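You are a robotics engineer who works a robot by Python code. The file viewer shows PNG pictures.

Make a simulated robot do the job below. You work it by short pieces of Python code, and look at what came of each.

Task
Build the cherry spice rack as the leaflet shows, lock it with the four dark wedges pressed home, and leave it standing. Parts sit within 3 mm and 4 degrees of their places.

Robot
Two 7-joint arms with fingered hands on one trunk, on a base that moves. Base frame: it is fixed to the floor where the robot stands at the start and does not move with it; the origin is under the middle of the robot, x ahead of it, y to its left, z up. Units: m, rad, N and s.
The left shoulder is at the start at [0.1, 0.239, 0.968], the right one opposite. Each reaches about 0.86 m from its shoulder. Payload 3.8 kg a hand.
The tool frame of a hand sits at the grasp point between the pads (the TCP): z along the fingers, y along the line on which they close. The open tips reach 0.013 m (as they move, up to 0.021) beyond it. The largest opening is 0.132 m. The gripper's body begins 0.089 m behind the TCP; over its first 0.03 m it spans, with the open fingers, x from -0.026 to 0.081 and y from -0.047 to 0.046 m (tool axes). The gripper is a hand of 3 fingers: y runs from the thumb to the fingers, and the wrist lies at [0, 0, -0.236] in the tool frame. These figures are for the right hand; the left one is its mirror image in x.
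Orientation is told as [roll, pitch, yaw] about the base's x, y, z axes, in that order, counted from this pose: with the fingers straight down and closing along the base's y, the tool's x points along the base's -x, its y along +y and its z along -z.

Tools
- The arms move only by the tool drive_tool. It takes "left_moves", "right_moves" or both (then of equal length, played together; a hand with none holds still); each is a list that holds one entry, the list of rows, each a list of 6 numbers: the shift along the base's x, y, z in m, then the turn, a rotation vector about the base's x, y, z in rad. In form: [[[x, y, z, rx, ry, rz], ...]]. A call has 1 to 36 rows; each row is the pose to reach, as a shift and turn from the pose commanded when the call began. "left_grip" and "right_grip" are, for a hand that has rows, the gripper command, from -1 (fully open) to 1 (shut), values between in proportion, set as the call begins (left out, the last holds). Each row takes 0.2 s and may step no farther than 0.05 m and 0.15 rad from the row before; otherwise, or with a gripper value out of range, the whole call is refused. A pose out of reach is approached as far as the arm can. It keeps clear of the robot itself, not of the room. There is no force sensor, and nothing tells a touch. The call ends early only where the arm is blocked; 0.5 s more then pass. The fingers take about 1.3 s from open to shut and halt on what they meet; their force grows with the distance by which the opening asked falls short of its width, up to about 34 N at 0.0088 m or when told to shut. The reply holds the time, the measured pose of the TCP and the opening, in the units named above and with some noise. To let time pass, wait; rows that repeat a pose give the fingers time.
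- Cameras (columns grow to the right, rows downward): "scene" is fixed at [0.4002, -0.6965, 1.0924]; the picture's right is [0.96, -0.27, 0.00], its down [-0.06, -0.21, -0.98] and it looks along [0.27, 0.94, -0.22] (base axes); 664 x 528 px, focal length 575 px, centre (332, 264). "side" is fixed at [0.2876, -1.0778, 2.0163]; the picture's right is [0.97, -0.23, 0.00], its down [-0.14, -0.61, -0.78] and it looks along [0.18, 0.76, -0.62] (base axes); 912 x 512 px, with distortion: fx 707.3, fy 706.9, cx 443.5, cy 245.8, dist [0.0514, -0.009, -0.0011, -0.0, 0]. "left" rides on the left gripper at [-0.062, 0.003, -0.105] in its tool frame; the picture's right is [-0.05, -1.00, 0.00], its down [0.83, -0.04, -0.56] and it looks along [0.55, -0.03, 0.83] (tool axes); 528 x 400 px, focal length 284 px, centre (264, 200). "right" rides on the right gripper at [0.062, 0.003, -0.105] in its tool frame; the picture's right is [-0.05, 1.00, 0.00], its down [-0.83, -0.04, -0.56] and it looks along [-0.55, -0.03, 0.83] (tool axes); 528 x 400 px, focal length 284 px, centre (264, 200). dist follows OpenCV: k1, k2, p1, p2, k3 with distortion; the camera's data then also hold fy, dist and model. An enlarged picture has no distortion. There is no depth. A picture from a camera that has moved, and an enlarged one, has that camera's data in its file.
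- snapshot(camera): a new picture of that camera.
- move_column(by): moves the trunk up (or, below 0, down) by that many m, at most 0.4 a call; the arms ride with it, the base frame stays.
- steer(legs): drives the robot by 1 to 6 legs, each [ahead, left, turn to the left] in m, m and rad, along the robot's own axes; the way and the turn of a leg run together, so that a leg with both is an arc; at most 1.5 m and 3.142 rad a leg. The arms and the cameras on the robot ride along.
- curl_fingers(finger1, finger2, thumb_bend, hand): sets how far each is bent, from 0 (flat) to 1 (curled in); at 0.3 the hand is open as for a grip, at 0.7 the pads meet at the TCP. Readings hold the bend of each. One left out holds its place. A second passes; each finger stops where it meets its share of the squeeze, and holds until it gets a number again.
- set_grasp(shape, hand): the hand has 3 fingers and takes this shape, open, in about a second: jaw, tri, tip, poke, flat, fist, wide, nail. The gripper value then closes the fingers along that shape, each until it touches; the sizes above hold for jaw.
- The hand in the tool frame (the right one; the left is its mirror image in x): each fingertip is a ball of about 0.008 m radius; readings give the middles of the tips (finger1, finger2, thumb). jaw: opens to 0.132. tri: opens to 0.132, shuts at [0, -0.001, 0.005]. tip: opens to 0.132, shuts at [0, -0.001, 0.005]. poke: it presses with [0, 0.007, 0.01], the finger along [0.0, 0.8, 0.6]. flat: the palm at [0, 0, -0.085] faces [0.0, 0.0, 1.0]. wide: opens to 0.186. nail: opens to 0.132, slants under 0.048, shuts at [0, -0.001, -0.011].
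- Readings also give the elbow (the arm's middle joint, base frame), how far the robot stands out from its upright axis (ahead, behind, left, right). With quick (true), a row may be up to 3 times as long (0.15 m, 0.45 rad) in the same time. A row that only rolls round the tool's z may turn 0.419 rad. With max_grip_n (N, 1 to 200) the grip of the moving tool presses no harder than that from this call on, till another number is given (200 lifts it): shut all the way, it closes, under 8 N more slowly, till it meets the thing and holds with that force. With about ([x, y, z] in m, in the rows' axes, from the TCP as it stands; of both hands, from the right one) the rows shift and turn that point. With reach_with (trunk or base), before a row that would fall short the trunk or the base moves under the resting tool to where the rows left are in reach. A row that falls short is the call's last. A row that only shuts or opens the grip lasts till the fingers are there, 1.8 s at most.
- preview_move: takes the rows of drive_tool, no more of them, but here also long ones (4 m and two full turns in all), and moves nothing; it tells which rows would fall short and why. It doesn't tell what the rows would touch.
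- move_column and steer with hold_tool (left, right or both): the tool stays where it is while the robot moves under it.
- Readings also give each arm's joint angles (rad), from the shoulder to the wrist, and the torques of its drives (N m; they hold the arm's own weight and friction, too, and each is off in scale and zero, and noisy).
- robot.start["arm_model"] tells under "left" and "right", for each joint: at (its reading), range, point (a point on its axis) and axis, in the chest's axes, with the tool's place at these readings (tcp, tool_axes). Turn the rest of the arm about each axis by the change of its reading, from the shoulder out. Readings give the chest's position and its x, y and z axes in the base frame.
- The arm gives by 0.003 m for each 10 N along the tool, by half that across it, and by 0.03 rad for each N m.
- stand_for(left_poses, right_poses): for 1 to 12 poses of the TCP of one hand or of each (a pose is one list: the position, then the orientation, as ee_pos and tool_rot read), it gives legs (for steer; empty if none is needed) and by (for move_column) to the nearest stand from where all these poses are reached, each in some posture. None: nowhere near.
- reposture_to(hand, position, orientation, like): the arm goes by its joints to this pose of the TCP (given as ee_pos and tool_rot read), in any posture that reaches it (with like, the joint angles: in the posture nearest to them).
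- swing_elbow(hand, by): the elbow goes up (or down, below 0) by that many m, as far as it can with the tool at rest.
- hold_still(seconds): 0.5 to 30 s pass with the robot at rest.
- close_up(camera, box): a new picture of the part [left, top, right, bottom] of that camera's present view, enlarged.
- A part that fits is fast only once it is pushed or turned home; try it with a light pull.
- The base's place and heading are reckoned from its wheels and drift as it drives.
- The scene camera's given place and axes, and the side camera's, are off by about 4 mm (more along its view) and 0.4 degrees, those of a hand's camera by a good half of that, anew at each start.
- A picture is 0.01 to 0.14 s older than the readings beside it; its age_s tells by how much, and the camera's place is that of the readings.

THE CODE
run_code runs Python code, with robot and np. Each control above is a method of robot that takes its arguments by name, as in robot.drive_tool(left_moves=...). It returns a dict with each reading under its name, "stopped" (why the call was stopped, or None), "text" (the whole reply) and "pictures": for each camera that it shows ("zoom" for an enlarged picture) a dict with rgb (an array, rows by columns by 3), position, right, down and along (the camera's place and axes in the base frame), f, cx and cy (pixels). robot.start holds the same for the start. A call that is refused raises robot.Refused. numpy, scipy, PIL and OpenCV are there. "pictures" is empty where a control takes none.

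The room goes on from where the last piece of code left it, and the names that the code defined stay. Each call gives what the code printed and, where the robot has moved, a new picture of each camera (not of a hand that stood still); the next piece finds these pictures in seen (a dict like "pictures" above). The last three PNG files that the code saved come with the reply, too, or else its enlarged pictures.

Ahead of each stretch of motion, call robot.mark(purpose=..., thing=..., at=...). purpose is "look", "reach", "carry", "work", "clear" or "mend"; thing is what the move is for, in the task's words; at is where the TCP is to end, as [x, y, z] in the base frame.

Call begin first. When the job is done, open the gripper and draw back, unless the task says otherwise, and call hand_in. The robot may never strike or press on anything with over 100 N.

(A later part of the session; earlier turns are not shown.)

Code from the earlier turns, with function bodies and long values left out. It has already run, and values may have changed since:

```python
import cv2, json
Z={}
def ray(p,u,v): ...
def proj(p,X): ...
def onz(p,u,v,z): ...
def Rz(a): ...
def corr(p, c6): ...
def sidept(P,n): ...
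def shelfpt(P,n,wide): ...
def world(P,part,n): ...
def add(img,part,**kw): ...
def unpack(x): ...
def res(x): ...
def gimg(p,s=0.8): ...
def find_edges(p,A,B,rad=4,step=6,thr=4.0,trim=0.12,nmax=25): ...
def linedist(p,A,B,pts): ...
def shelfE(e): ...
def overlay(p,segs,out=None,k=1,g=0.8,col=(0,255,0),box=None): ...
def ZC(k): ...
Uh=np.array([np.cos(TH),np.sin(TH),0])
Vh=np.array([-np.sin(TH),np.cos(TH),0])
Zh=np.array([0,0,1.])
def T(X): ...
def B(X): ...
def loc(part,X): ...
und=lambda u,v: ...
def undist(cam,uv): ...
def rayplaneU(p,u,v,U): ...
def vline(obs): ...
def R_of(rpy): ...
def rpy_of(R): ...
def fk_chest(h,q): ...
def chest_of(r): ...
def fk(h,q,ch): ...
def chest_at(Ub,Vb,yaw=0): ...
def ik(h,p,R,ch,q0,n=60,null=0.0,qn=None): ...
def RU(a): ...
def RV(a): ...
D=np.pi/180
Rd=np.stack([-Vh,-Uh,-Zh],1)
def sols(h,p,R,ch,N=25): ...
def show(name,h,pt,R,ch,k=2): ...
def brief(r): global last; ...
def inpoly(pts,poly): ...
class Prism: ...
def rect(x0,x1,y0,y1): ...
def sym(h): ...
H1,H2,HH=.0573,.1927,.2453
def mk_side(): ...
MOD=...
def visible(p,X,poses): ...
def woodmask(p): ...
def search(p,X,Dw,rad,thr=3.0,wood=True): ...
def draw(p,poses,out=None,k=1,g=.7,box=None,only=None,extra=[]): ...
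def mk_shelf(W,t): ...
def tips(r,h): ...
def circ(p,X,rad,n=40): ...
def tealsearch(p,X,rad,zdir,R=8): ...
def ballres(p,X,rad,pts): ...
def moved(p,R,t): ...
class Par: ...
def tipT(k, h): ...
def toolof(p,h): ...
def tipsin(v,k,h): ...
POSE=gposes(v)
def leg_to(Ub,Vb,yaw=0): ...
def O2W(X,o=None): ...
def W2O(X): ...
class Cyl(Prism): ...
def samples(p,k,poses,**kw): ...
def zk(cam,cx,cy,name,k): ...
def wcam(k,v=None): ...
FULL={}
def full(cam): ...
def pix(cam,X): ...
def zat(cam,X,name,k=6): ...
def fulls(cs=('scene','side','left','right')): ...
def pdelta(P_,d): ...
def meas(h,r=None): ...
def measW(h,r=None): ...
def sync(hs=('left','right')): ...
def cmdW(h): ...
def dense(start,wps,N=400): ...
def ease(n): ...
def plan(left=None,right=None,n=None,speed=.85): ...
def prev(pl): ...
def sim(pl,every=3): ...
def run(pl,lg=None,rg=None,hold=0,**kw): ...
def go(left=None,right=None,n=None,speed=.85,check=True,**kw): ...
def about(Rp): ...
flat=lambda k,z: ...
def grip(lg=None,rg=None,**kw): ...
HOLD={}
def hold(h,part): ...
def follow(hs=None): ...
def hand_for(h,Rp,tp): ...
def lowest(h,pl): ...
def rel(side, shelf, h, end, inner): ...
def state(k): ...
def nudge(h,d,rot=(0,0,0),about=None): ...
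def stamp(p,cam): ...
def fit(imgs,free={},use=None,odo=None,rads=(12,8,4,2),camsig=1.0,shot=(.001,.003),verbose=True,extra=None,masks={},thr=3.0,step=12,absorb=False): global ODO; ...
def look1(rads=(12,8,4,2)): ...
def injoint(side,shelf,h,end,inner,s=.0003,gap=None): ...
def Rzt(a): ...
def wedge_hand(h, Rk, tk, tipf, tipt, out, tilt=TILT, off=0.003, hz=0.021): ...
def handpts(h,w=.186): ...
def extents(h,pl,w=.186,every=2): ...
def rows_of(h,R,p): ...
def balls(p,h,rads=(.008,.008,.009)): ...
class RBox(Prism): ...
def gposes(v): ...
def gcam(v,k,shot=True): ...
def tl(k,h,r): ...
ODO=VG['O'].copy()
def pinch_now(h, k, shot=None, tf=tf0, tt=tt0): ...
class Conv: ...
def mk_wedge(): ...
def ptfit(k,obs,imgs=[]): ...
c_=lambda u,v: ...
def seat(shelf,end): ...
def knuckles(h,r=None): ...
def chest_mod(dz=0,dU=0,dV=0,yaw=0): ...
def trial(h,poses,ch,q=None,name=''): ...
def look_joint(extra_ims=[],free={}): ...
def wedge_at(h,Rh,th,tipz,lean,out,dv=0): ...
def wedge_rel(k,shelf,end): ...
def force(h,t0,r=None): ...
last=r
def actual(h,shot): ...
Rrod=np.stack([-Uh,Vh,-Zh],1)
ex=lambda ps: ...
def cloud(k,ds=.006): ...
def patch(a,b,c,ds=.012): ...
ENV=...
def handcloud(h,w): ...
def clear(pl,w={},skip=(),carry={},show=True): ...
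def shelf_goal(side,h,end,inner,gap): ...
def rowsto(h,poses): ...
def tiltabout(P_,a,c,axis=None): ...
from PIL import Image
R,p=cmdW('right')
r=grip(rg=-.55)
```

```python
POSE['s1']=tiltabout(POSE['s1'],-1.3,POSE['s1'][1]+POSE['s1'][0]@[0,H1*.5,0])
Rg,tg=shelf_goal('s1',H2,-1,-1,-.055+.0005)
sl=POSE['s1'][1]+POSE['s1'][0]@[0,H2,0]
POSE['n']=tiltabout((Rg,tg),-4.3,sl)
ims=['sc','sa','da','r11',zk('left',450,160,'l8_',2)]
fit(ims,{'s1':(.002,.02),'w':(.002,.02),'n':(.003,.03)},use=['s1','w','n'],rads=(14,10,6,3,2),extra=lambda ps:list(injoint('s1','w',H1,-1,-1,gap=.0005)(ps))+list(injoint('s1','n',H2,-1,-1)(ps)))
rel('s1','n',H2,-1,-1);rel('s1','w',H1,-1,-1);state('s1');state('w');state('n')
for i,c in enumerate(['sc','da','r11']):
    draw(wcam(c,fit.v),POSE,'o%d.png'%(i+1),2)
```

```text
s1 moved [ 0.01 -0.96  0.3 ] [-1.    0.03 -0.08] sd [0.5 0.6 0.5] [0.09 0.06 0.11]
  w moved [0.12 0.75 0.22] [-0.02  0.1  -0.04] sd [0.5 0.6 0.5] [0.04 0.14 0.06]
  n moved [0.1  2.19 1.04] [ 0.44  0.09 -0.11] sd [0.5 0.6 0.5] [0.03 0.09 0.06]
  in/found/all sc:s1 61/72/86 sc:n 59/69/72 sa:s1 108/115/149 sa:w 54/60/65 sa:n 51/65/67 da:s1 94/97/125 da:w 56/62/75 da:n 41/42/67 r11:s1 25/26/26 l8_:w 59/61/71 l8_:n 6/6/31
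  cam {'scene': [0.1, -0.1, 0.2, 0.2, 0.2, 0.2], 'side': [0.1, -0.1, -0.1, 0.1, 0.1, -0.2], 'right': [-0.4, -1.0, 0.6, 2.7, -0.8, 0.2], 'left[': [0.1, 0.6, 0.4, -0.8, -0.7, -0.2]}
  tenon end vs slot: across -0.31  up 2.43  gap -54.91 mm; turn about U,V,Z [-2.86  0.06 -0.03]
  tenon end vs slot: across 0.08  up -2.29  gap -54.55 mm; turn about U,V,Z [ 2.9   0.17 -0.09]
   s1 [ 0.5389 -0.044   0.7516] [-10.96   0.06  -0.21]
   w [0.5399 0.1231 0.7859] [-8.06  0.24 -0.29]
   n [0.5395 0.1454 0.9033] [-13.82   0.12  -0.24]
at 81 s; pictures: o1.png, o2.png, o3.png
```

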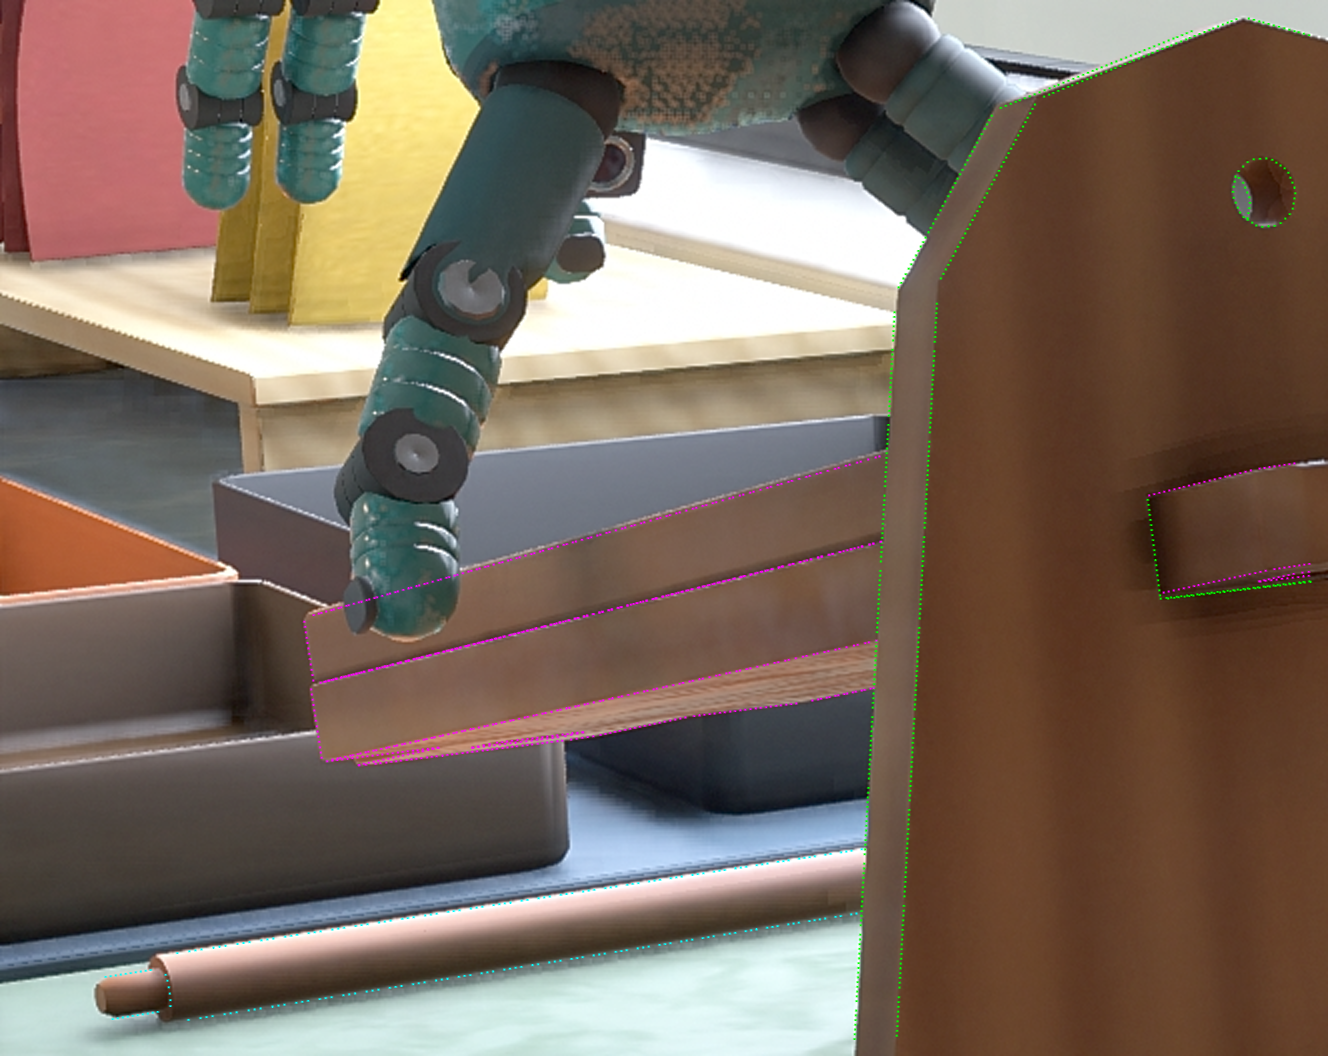

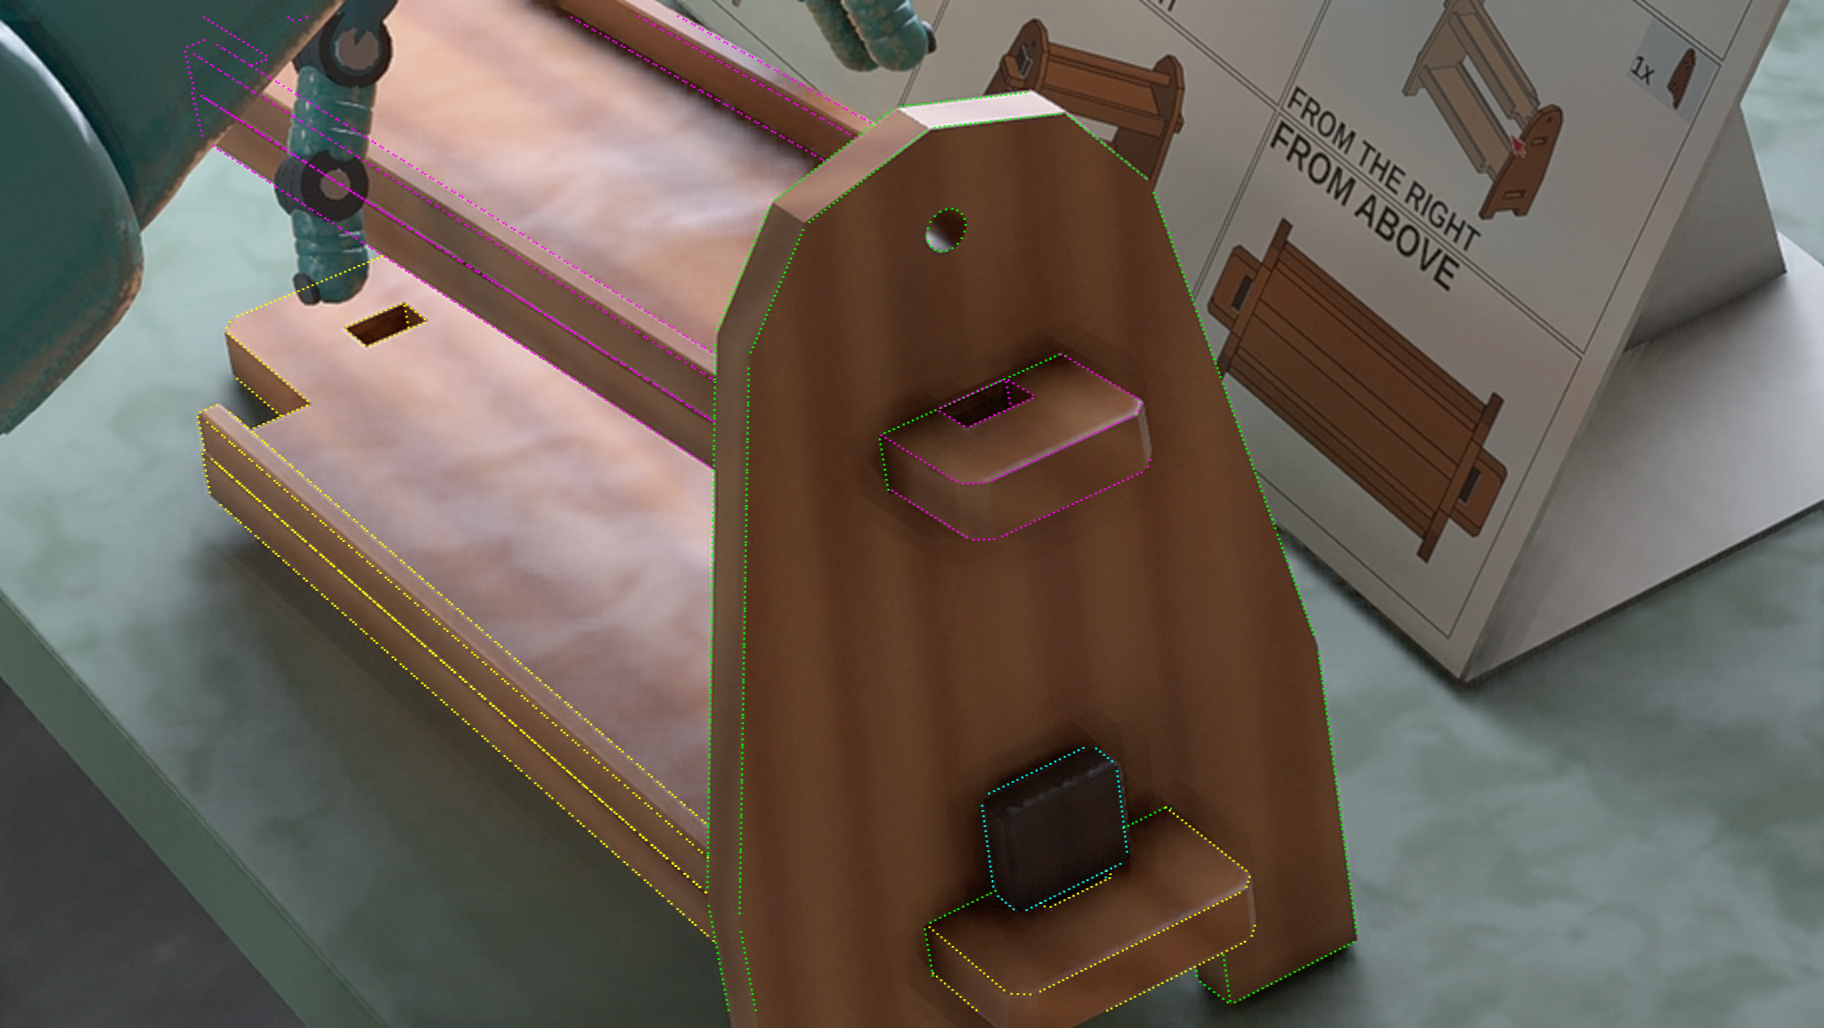

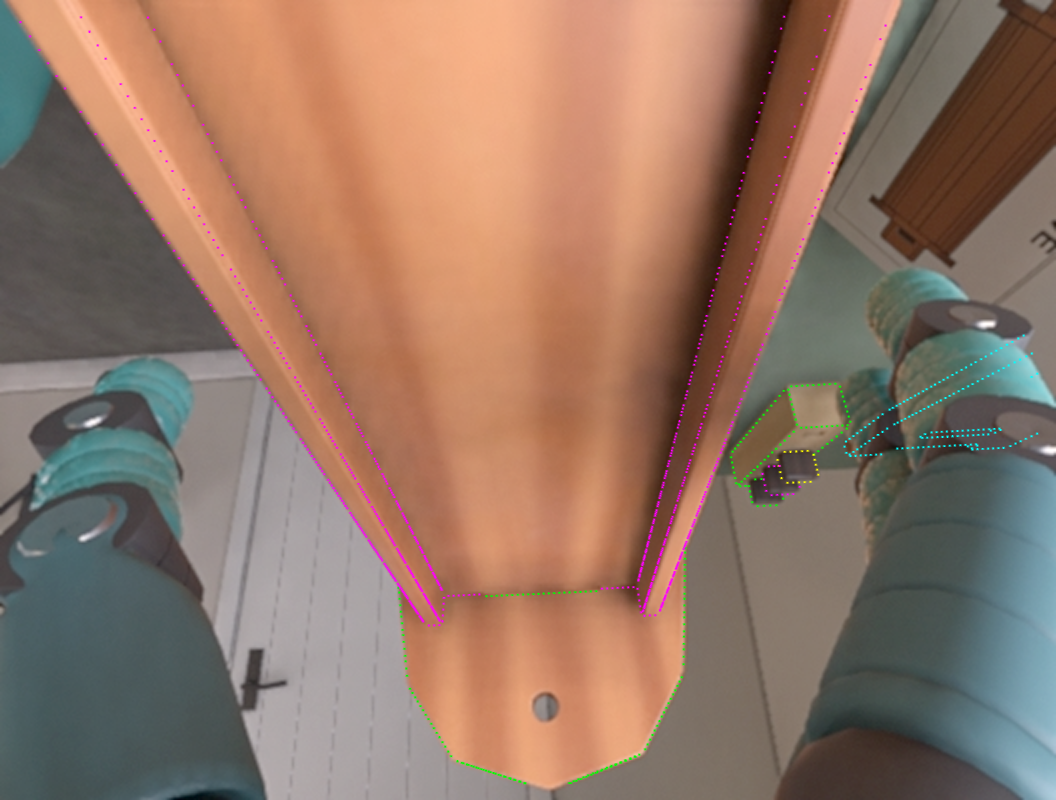

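```python
R,p=cmdW('right');print(T(p),T(R[:,0]),T(R[:,1]),T(R[:,2]))
Rpi=Rz(np.pi)@Rd
print('s2',T(POSE['s2'][1]),[T(POSE['s2'][0][:,i]) for i in range(3)])
print('rod',T(POSE['rod'][1]),[T(POSE['rod'][0][:,i]) for i in range(3)])
print(cmdW('left')[0].round(2),Rrod.round(2))
pr=POSE['rod'][1]
wr=[(R,p-R[:,2]*.05+Zh*.01),(RU(-15*D)@Rpi,B([.54,.11,1.06])),(Rz(-10*D)@Rpi,B([.56,-.08,1.075])),(Rz(-30*D)@Rpi,B([.66,-.435,.93]))]
wl=[(Rrod,pr+Zh*.06)]
pl=plan(left=wl,right=wr);prev(pl);clear(pl,{'right':.145,'left':.04});sim(pl,4)
print(last['text'][:3000])
```

```text
[0.54   0.1537 0.917 ] [ 0.0054  0.844  -0.5363] [ 1.     -0.0046  0.003 ] [ 0.     -0.5364 -0.844 ]
s2 [ 0.9556 -0.3462  0.7795] [array([1.    , 0.0003, 0.    ]), array([-0.0003,  1.    ,  0.    ]), array([0., 0., 1.])]
rod [0.685  0.5408 0.758 ] [array([ 0.0325, -0.9995,  0.    ]), array([ 0.9995,  0.0325, -0.    ]), array([0., 0., 1.])]
[[-0.92 -0.38 -0.  ]
 [-0.38  0.92 -0.  ]
 [ 0.    0.   -1.  ]] [[-0.92 -0.39 -0.  ]
 [-0.39  0.92 -0.  ]
 [-0.    0.   -1.  ]]
21 rows: every row is in reach
   l hand 112 108 103 97 92 86 81 76 70 65 60 56 51 46 42 39tr 36tr 31tr 28tr 25tr 24tr
   l arm 261 257 251 245 239 233 227 221 215 210 204 198 193 187 182 176 171 166 161 158 156
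   end q [ 1.27  1.16 -1.25  1.17 -1.56  1.3  -1.29] elb [0.4  0.59 1.13] err 0.0000
   r hand 22n 39n 73 101 114 90 77 68 69 86 110 134 150 170 194 212 190 167 143 129 125
   r arm 164 182 208 229 245 248 247 248 250 260 272 285 299 314 326 325 325 324 323 321 318
   end q [ 1.53  1.39 -1.53  0.99  1.87 -1.38  0.43] elb [ 0.37 -0.38  1.21] err 0.0000
   l 0 [ 1.08  1.42 -0.81  1.7  -1.58  1.57 -1.05] elb [0.33 0.65 1.17] err 0.0000
   l 4 [ 1.14  1.39 -0.94  1.61 -1.58  1.5  -1.09] elb [0.34 0.64 1.16] err 0.0000
   l 8 [ 1.19  1.34 -1.04  1.52 -1.59  1.44 -1.13] elb [0.36 0.63 1.16] err 0.0000
   l 12 [ 1.23  1.28 -1.13  1.41 -1.58  1.38 -1.18] elb [0.37 0.62 1.15] err 0.0000
   l 16 [ 1.25  1.22 -1.2   1.28 -1.57  1.33 -1.24] elb [0.39 0.61 1.14] err 0.0000
   l 20 [ 1.27  1.16 -1.25  1.17 -1.56  1.3  -1.29] elb [0.4  0.59 1.13] err 0.0000
   r 0 [ 2.08  0.09 -1.77  1.22  1.9  -1.71  1.44] elb [0.47 0.02 1.24] err 0.0000
   r 4 [ 2.22  0.51 -1.59  1.56  2.01 -1.66  1.43] elb [ 0.47 -0.09  1.33] err 0.0000
   r 8 [ 2.11  1.14 -1.54  1.93  1.98 -1.54  1.33] elb [ 0.42 -0.29  1.32] err 0.0000
   r 12 [ 1.96  1.49 -1.55  1.84  1.91 -1.55  1.02] elb [ 0.35 -0.37  1.29] err 0.0000
   r 16 [ 1.75  1.55 -1.58  1.49  1.85 -1.45  0.71] elb [ 0.33 -0.39  1.26] err 0.0000
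   r 20 [ 1.53  1.39 -1.53  0.99  1.87 -1.38  0.43] elb [ 0.37 -0.38  1.21] err 0.0000
time_s: 81.2
left_ee_pos: [0.3492, 0.7146, 0.9298]
left_tool_rot: [-0.002, 0.002, 0.399]
left_grip_width: 0.172
left_shape: wide
left_bend: [0.1, 0.11, 0.0]
left_fingertips: [[-0.0119, 0.0945, -0.0081], [0.0126, 0.0947, -0.0085], [0.0004, -0.096, -0.0098]]
left_joint angles: [1.056, 1.417, -0.777, 1.702, -1.592, 1.587, -1.049]
left_joint torques: [12.12, 8.8, 6.77, 0.26, 0.01, -0.01, 0.17]
left_elbow: [0.0526, 0.7239, 1.1595]
right_ee_pos: [0.4389, 0.3547, 0.9178]
right_tool_rot: [0.005, -0.566, -1.181]
right_grip_width: 0.1423
right_shape: wide
right_bend: [0.25, 0.25, 0.24]
right_fingertips: [[0.0122, 0.0792, 0.0007], [-0.012, 0.079, 0.0017], [-0.0001, -0.0809, 0.0011]]
right_joint angles: [2.058, 0.103, -1.78, 1.239, 1.89, -1.693, 1.454]
right_joint torques: [14.8, 5.05, 2.27, -2.92, -0.21, -0.55, -0.08]
right_elbow: [0.4303, 0.1981, 1.234]
right joints allow a turn about the tool's z of: [1.92, -4.363]
trunk travel left (down, up): [-0.463, 0.019]
robot x, y, heading: [0.082, 0.1672, 0.402]
stands out: [0.549, 0.28, 0.592, 0.315]
chest position: [0.0822, 0.1646, 1.1673]
chest axes: [[0.8996, 0.3828, -0.21], [-0.3916, 0.9201, 0.0], [0.1933, 0.0822, 0.9777]]
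at 81 s; pictures: scene, side
```

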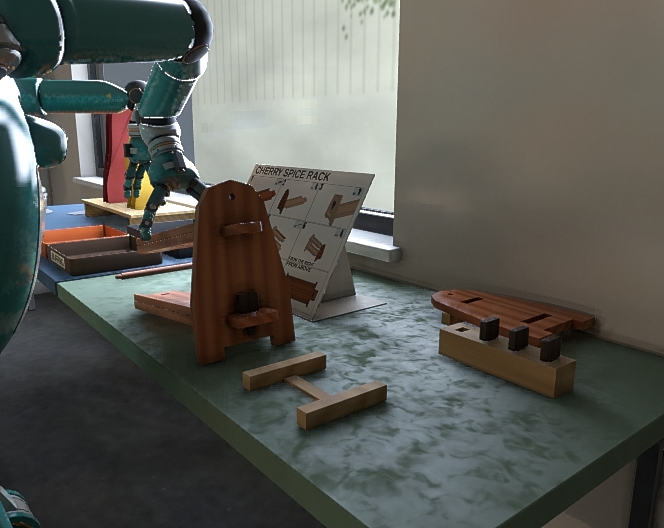

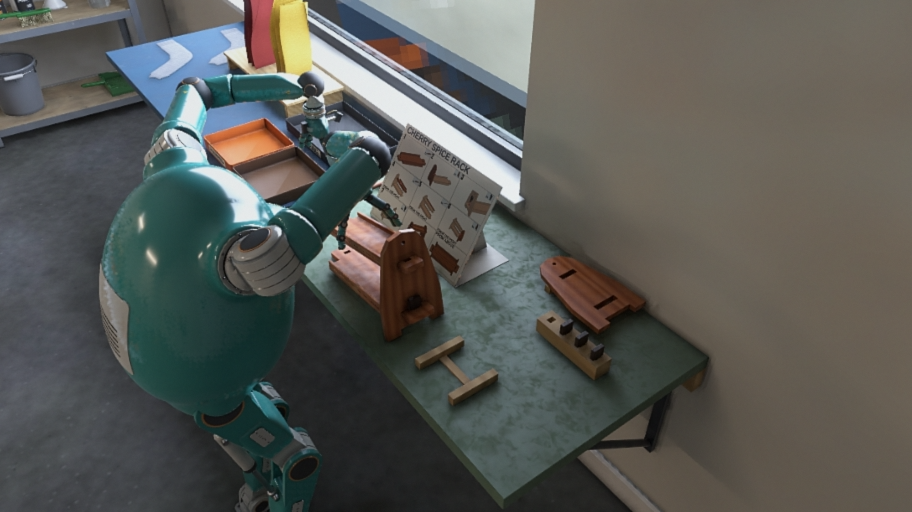

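```python
print(T(ENV['trays']).min(0) if ENV['trays'].ndim==1 else (np.array([T(a) for a in ENV['trays']]).min(0),np.array([T(a) for a in ENV['trays']]).max(0)))
zk('left',264,200,'l1',1)
ex=[]
p=wcam('l1');im=draw(p,POSE,None,2)
for a in ENV['trays'][::2]:
    u=proj(p,a)[0]*2
    if 0<u[0]<1056 and 0<u[1]<800: cv2.circle(im,(int(u[0]),int(u[1])),1,(255,0,0),-1)
Image.fromarray(im).save('o1.png')
zat('side',B([.66,.6,.8]),'d1',6);p=wcam('d1');im=draw(p,POSE,None,1.5)
for a in ENV['trays'][::2]:
    u=proj(p,a)[0]*1.5
    cv2.circle(im,(int(u[0]),int(u[1])),1,(255,0,0),-1)
Image.fromarray(im).save('o2.png')
```

```text
(array([0.42 , 0.61 , 0.815]), array([1.   , 1.   , 0.815]))
at 81 s; pictures: o1.png, o2.png
```

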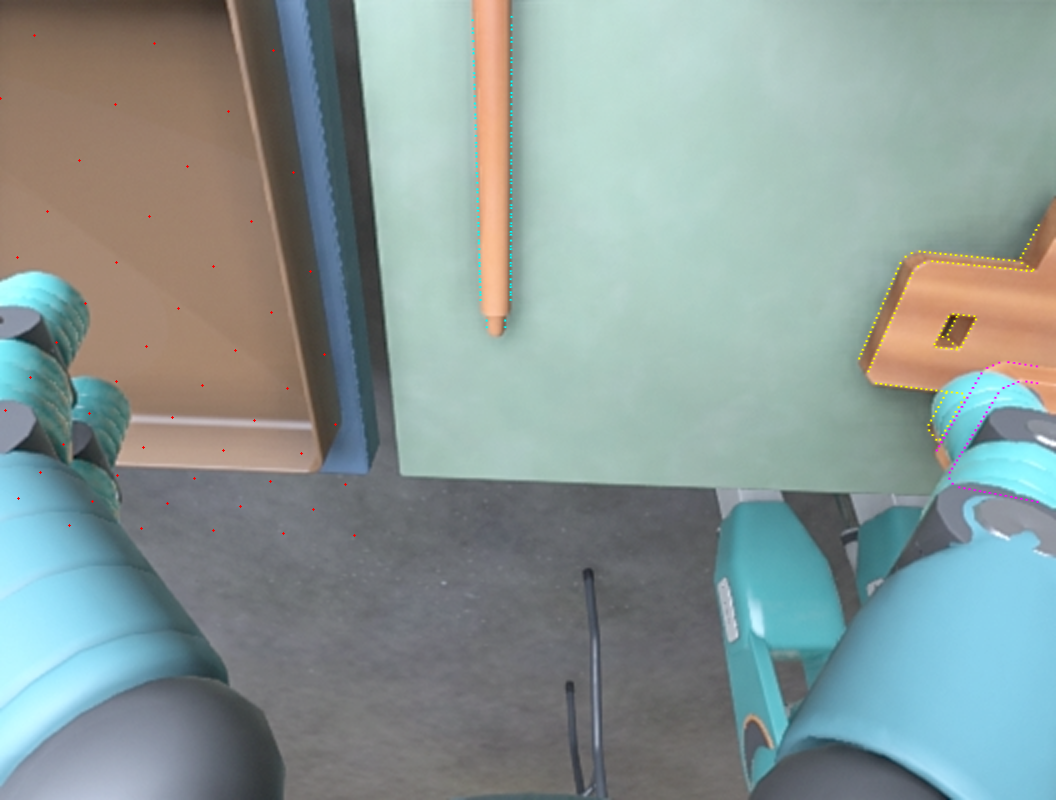

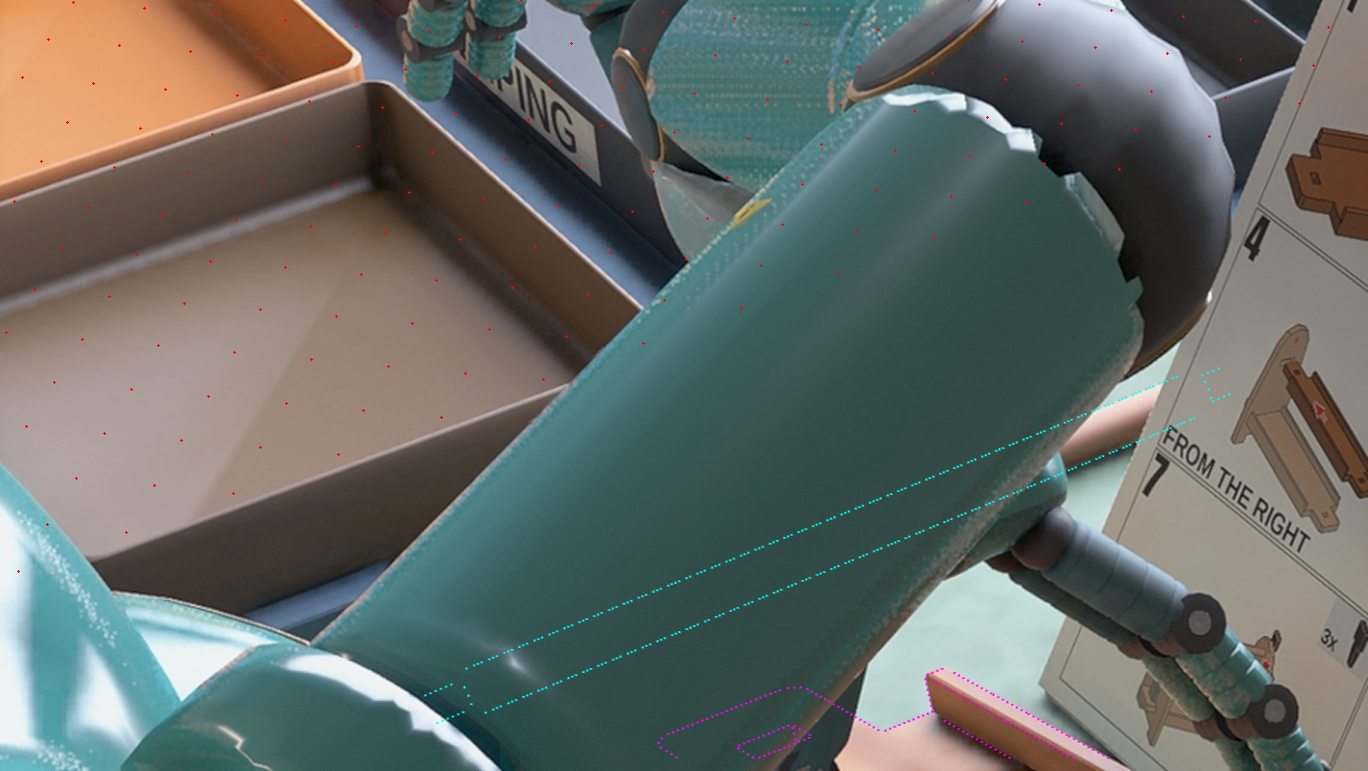

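```python
def plane(p,a,b):
    o,d1=ray(p,*a);o,d2=ray(p,*b);n=np.cross(d1,d2);n/=np.linalg.norm(n);return n,n@o
n1,c1=plane(wcam('l1'),(231/2,0),(320/2,452/2));n2,c2=plane(wcam('d1'),(110/1.5,555/1.5),(575/1.5,383/1.5))
for U in(.5,.6,.685):
    print(T(np.linalg.solve(np.array([n1,n2,Uh]),[c1,c2,U])))
```

```text
[0.5    0.6285 0.7959]
[0.6    0.6288 0.7959]
[0.685  0.6291 0.796 ]
at 81 s; pictures: none, as the robot has not moved
```

```python
ENV['trays']=np.array([B([u,v,.797]) for u in np.arange(.42,1.0,.015) for v in (.629,.66,.7,.8)])
Rr_=Rz(.0325)@Rrod
wl=[(Rr_,pr+Zh*.05)]
wr=[(R,p-R[:,2]*.045+Zh*.01),(RU(-15*D)@Rpi,B([.54,.11,1.045])),(Rz(-10*D)@Rpi,B([.56,-.08,1.06])),(Rz(-30*D)@Rpi,B([.66,-.435,.93]))]
pl=plan(left=wl,right=wr);prev(pl);clear(pl,{'right':.145,'left':.04})
robot.mark(purpose='reach',thing='rod (left hand); right hand toward the second side',at=W2O(pr+Zh*.05).tolist())
r=run(pl,lg=.6)
fulls()
print(r['left_fingertips'])
ims=[zat('scene',POSE['n'][1]+Vh*.1,'sc',5),zat('scene',POSE['s1'][1]+Zh*.14,'sa',2.8),zat('side',POSE['s1'][1]+Zh*.14+Vh*.06,'da',5),zat('side',POSE['n'][1]+Vh*.12,'db',6)]
jj=lambda ps:list(injoint('s1','w',H1,-1,-1,gap=.0005)(ps))+list(injoint('s1','n',H2,-1,-1)(ps))
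fit(ims,{'s1':(.002,.02),'w':(.002,.02),'n':(.003,.03)},use=['s1','w','n'],rads=(10,6,3,2),extra=jj)
rel('s1','n',H2,-1,-1);rel('s1','w',H1,-1,-1);state('s1');state('w');state('n')
for i,c in enumerate(['sc','da']):
    draw(wcam(c,fit.v),POSE,'o%d.png'%(i+1),1.5)
zk('left',264,200,'l1',1);draw(wcam('l1'),POSE,'o3.png',2)
```

```text
Traceback (most recent call last):
  File "code83", line 5, in <module>
    wr=[(R,p-R[:,2]*.045+Zh*.01),(RU(-15*D)@Rpi,B([.54,.11,1.045])),(Rz(-10*D)@Rpi,B([.56,-.08,1.06])),(Rz(-30*D)@Rpi,B([.66,-.435,.93]))]
           ~^~~~~~~~~~~~
TypeError: unsupported operand type(s) for -: 'dict' and 'float'
at 81 s; pictures: none, as the robot has not moved
```

```python
R,p=cmdW('right')
wr=[(R,p-R[:,2]*.045+Zh*.01),(RU(-15*D)@Rpi,B([.54,.11,1.045])),(Rz(-10*D)@Rpi,B([.56,-.08,1.06])),(Rz(-30*D)@Rpi,B([.66,-.435,.93]))]
pl=plan(left=wl,right=wr);assert prev(pl);clear(pl,{'right':.145,'left':.04})
robot.mark(purpose='reach',thing='rod (left hand); right hand toward the second side',at=W2O(pr+Zh*.05).tolist())
r=run(pl,lg=.6)
fulls()
print(r['left_fingertips'])
ims=[zat('scene',POSE['n'][1]+Vh*.1,'sc',5),zat('scene',POSE['s1'][1]+Zh*.14,'sa',2.8),zat('side',POSE['s1'][1]+Zh*.14+Vh*.06,'da',5),zat('side',POSE['n'][1]+Vh*.12,'db',6)]
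jj=lambda ps:list(injoint('s1','w',H1,-1,-1,gap=.0005)(ps))+list(injoint('s1','n',H2,-1,-1)(ps))
fit(ims,{'s1':(.002,.02),'w':(.002,.02),'n':(.003,.03)},use=['s1','w','n'],rads=(10,6,3,2),extra=jj)
rel('s1','n',H2,-1,-1);rel('s1','w',H1,-1,-1);state('s1');state('w');state('n')
for i,c in enumerate(['sc','da']):
    draw(wcam(c,fit.v),POSE,'o%d.png'%(i+1),1.5)
zk('left',264,200,'l1',1);draw(wcam('l1'),POSE,'o3.png',2)
```

```text
20 rows: every row is in reach
   l hand 137 133 126 120 114 108 102 96 91 85 80 75 70 65 61 57 53 48 44 42
   l arm 261 256 249 243 236 230 223 217 211 204 198 192 186 180 174 169 163 158 154 152
   end q [ 1.25  1.14 -1.24  1.15 -1.57  1.28 -1.26] elb [0.4  0.59 1.13] err 0.0000
   r hand 22n 40 73 97 96 71 59 53 65 90 117 134 157 182 207 187 165 142 129 125
   r arm 164 183 207 227 236 235 233 233 240 253 267 283 300 318 325 325 324 323 321 318
   end q [ 1.53  1.39 -1.53  0.99  1.87 -1.38  0.43] elb [ 0.37 -0.38  1.21] err 0.0000
t 85.7 stopped None
  l T [0.6842 0.5439 0.8064] w 0.0361 q [ 1.09  1.06 -0.91  1.13 -1.78  1.43 -1.29] elb [0.392 0.588 1.093]
  r T [ 0.6641 -0.4296  0.9303] w 0.1423 q [ 1.59  1.38 -1.66  0.98  1.94 -1.35  0.41] elb [ 0.374 -0.372  1.222]
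   left lag mm [ 0.3  0.6 -1.5] deg [ 0.23  0.12 -0.22]
   right lag mm [1.  3.1 0.4] deg [ 0.18  0.09 -0.05]
[[-0.0118, 0.0263, 0.0054], [0.0115, 0.0261, 0.0051], [0.0007, -0.0271, 0.0038]]
  s1 moved [-0.26 -0.06 -0.16] [ 0.03 -0.04 -0.04] sd [0.6 0.6 0.5] [0.09 0.07 0.13]
  w moved [-0.28 -0.11 -0.22] [-0.02 -0.1  -0.01] sd [0.6 0.6 0.6] [0.05 0.16 0.12]
  n moved [-0.24  0.52 -0.33] [-0.02 -0.05 -0.  ] sd [0.6 0.9 0.6] [0.03 0.1  0.08]
  in/found/all sc:s1 54/64/79 sc:n 55/63/70 sa:s1 109/115/149 sa:w 56/63/67 sa:n 50/64/67 da:s1 57/59/125 da:w 26/26/76 da:n 18/18/60 db:s1 40/43/60 db:n 45/45/61
  cam {'scene': [-0.1, 0.0, 0.0, 0.1, 0.2, 0.1], 'side': [0.1, -0.0, -0.1, -0.0, 0.0, -0.2]}
  tenon end vs slot: across -0.20  up 2.46  gap -54.22 mm; turn about U,V,Z [-2.91  0.05  0.01]
  tenon end vs slot: across 0.04  up -2.27  gap -54.57 mm; turn about U,V,Z [ 2.85  0.1  -0.06]
   s1 [ 0.5387 -0.044   0.7514] [-10.93   0.03  -0.26]
   w [0.5396 0.1229 0.7856] [-8.08  0.14 -0.3 ]
   n [0.5393 0.146  0.9029] [-13.84   0.07  -0.25]
at 86 s; pictures: scene, right, left, side, o1.png, o2.png, o3.png
```

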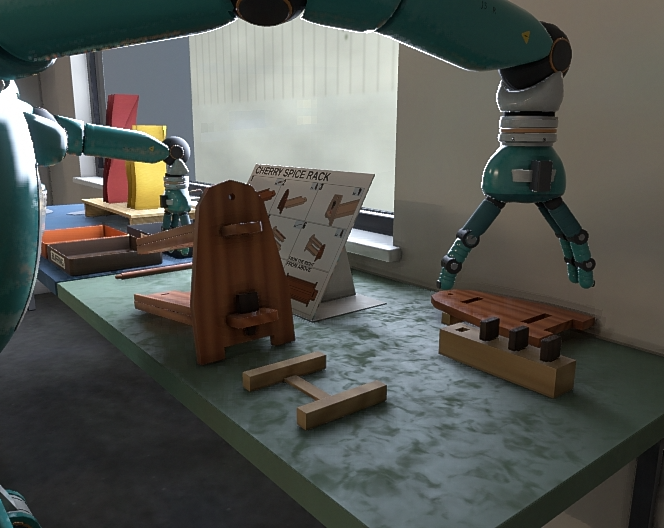

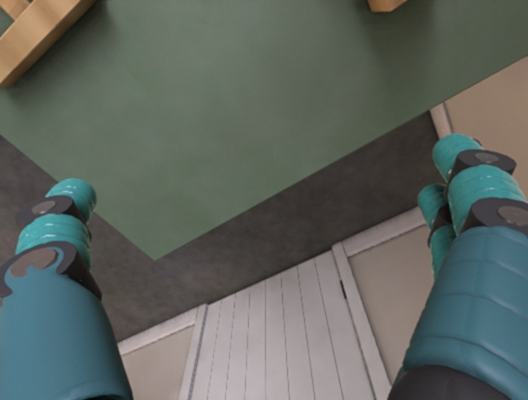

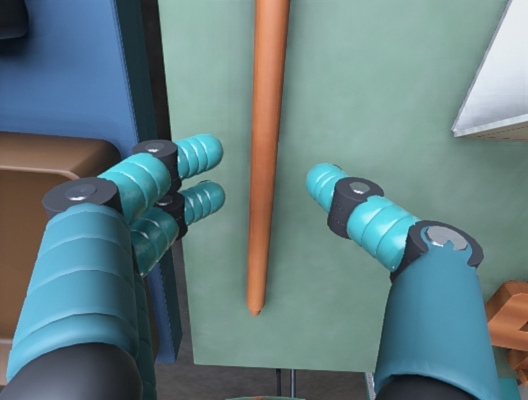

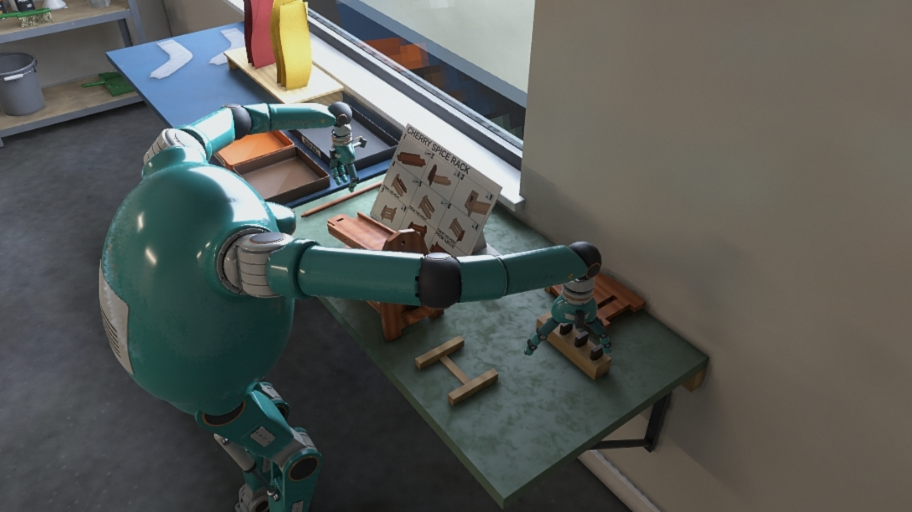

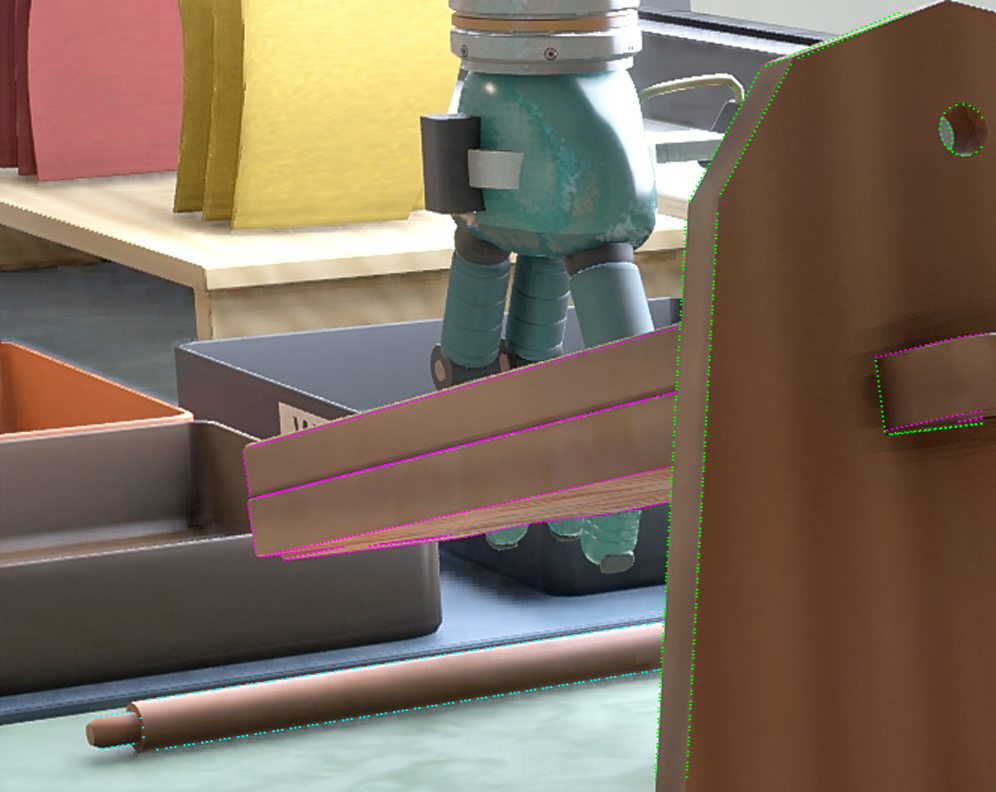

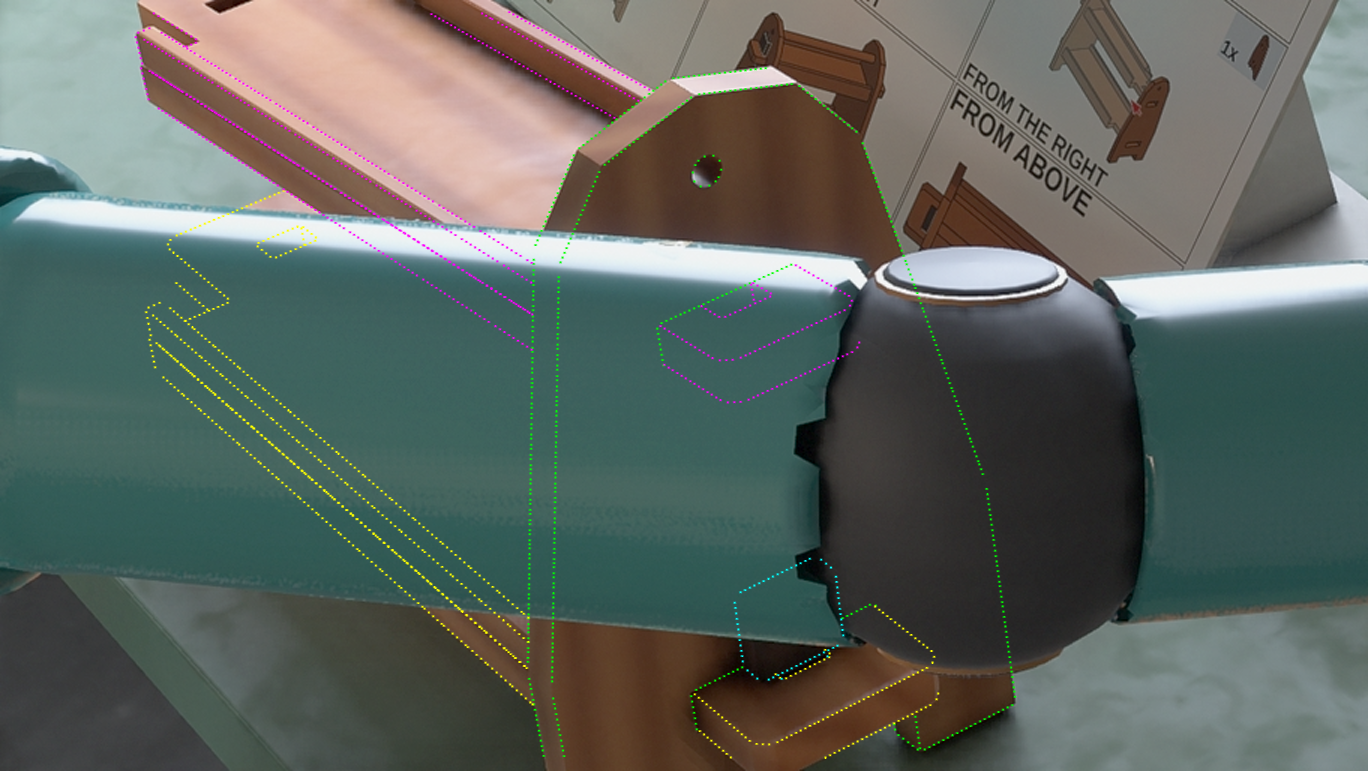

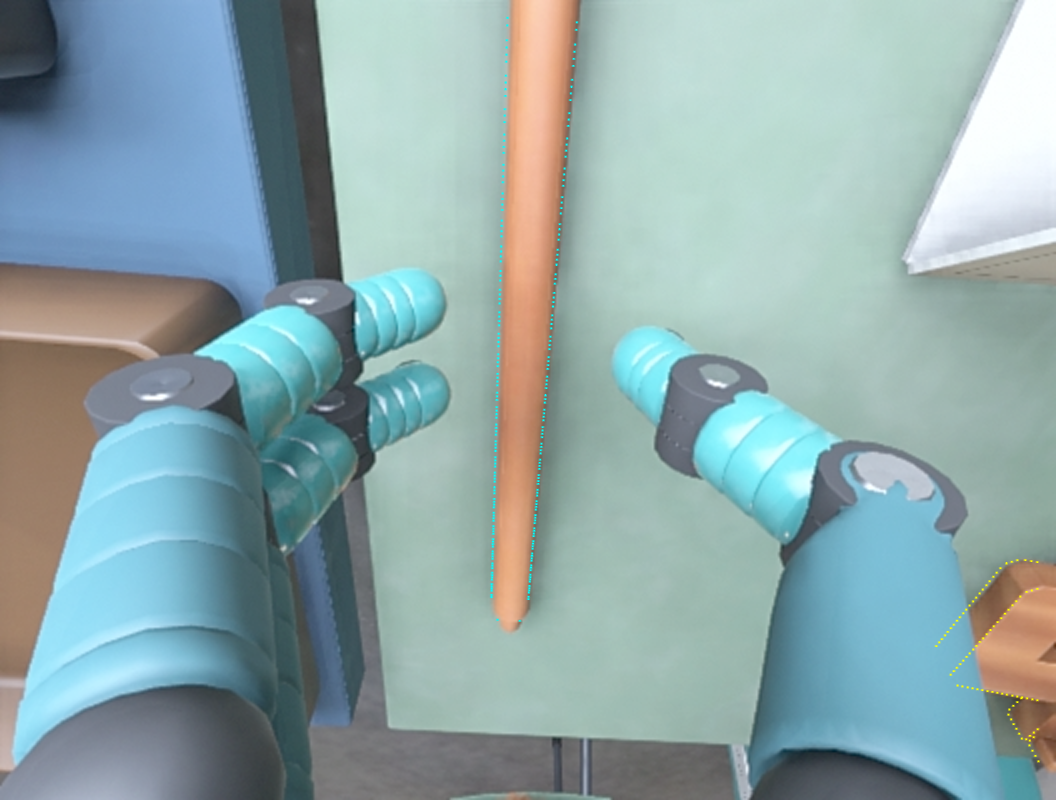

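```python
CREEP={}
def keep(tag):
    CREEP[tag]=(last['time_s'],Z[zk('scene',150,245,'tmp',6)],Z[zk('scene',232,212,'tmp',6)])
keep('a')
pr=POSE['rod'][1]
ims=[zk('left',264,200,'l1',1),zk('left',256,300,'l2',6),zat('scene',pr-Uh*.08,'sr',6),zat('side',pr,'dr',6)]
fit(ims,{'rod':(.002,.002,.002,.02,.02,.02)},use=['rod'],rads=(8,4,2),extra=flat('rod',.758),shot=(.0007,.002))
print(T(POSE['rod'][1]),T(POSE['rod'][0][:,1]))
for i,c in enumerate(['l2','sr','dr']):
    draw(wcam(c,fit.v),POSE,'o%d.png'%(i+1),1.5,only=['rod'])
Ra,ta=actual('left','l1');print('actual',T(ta),'cmd',T(cmdW('left')[1]),'meas',T(measW('left')[1]))
```

```text
rod moved [-0.24 -0.41 -0.05] [ 0.   -0.    0.01] sd [0.6 0.7 0.1] [1.15 0.06 0.11]
  in/found/all l1:rod 17/24/24 l2:rod 30/33/38 sr:rod 28/28/31 dr:rod 19/19/34
  cam {'left[': [-0.1, 0.2, -0.6, -0.7, -0.4, 0.2], 'scene': [-0.1, 0.0, -0.0, -0.1, -0.1, -0.0], 'side': [0.0, 0.1, 0.0, -0.2, 0.1, -0.1]}
[0.6848 0.5404 0.758 ] [0.9995 0.0326 0.0001]
actual [0.6857 0.5405 0.8081] cmd [0.685  0.5408 0.808 ] meas [0.6854 0.5414 0.8065]
at 86 s; pictures: o1.png, o2.png, o3.png
```

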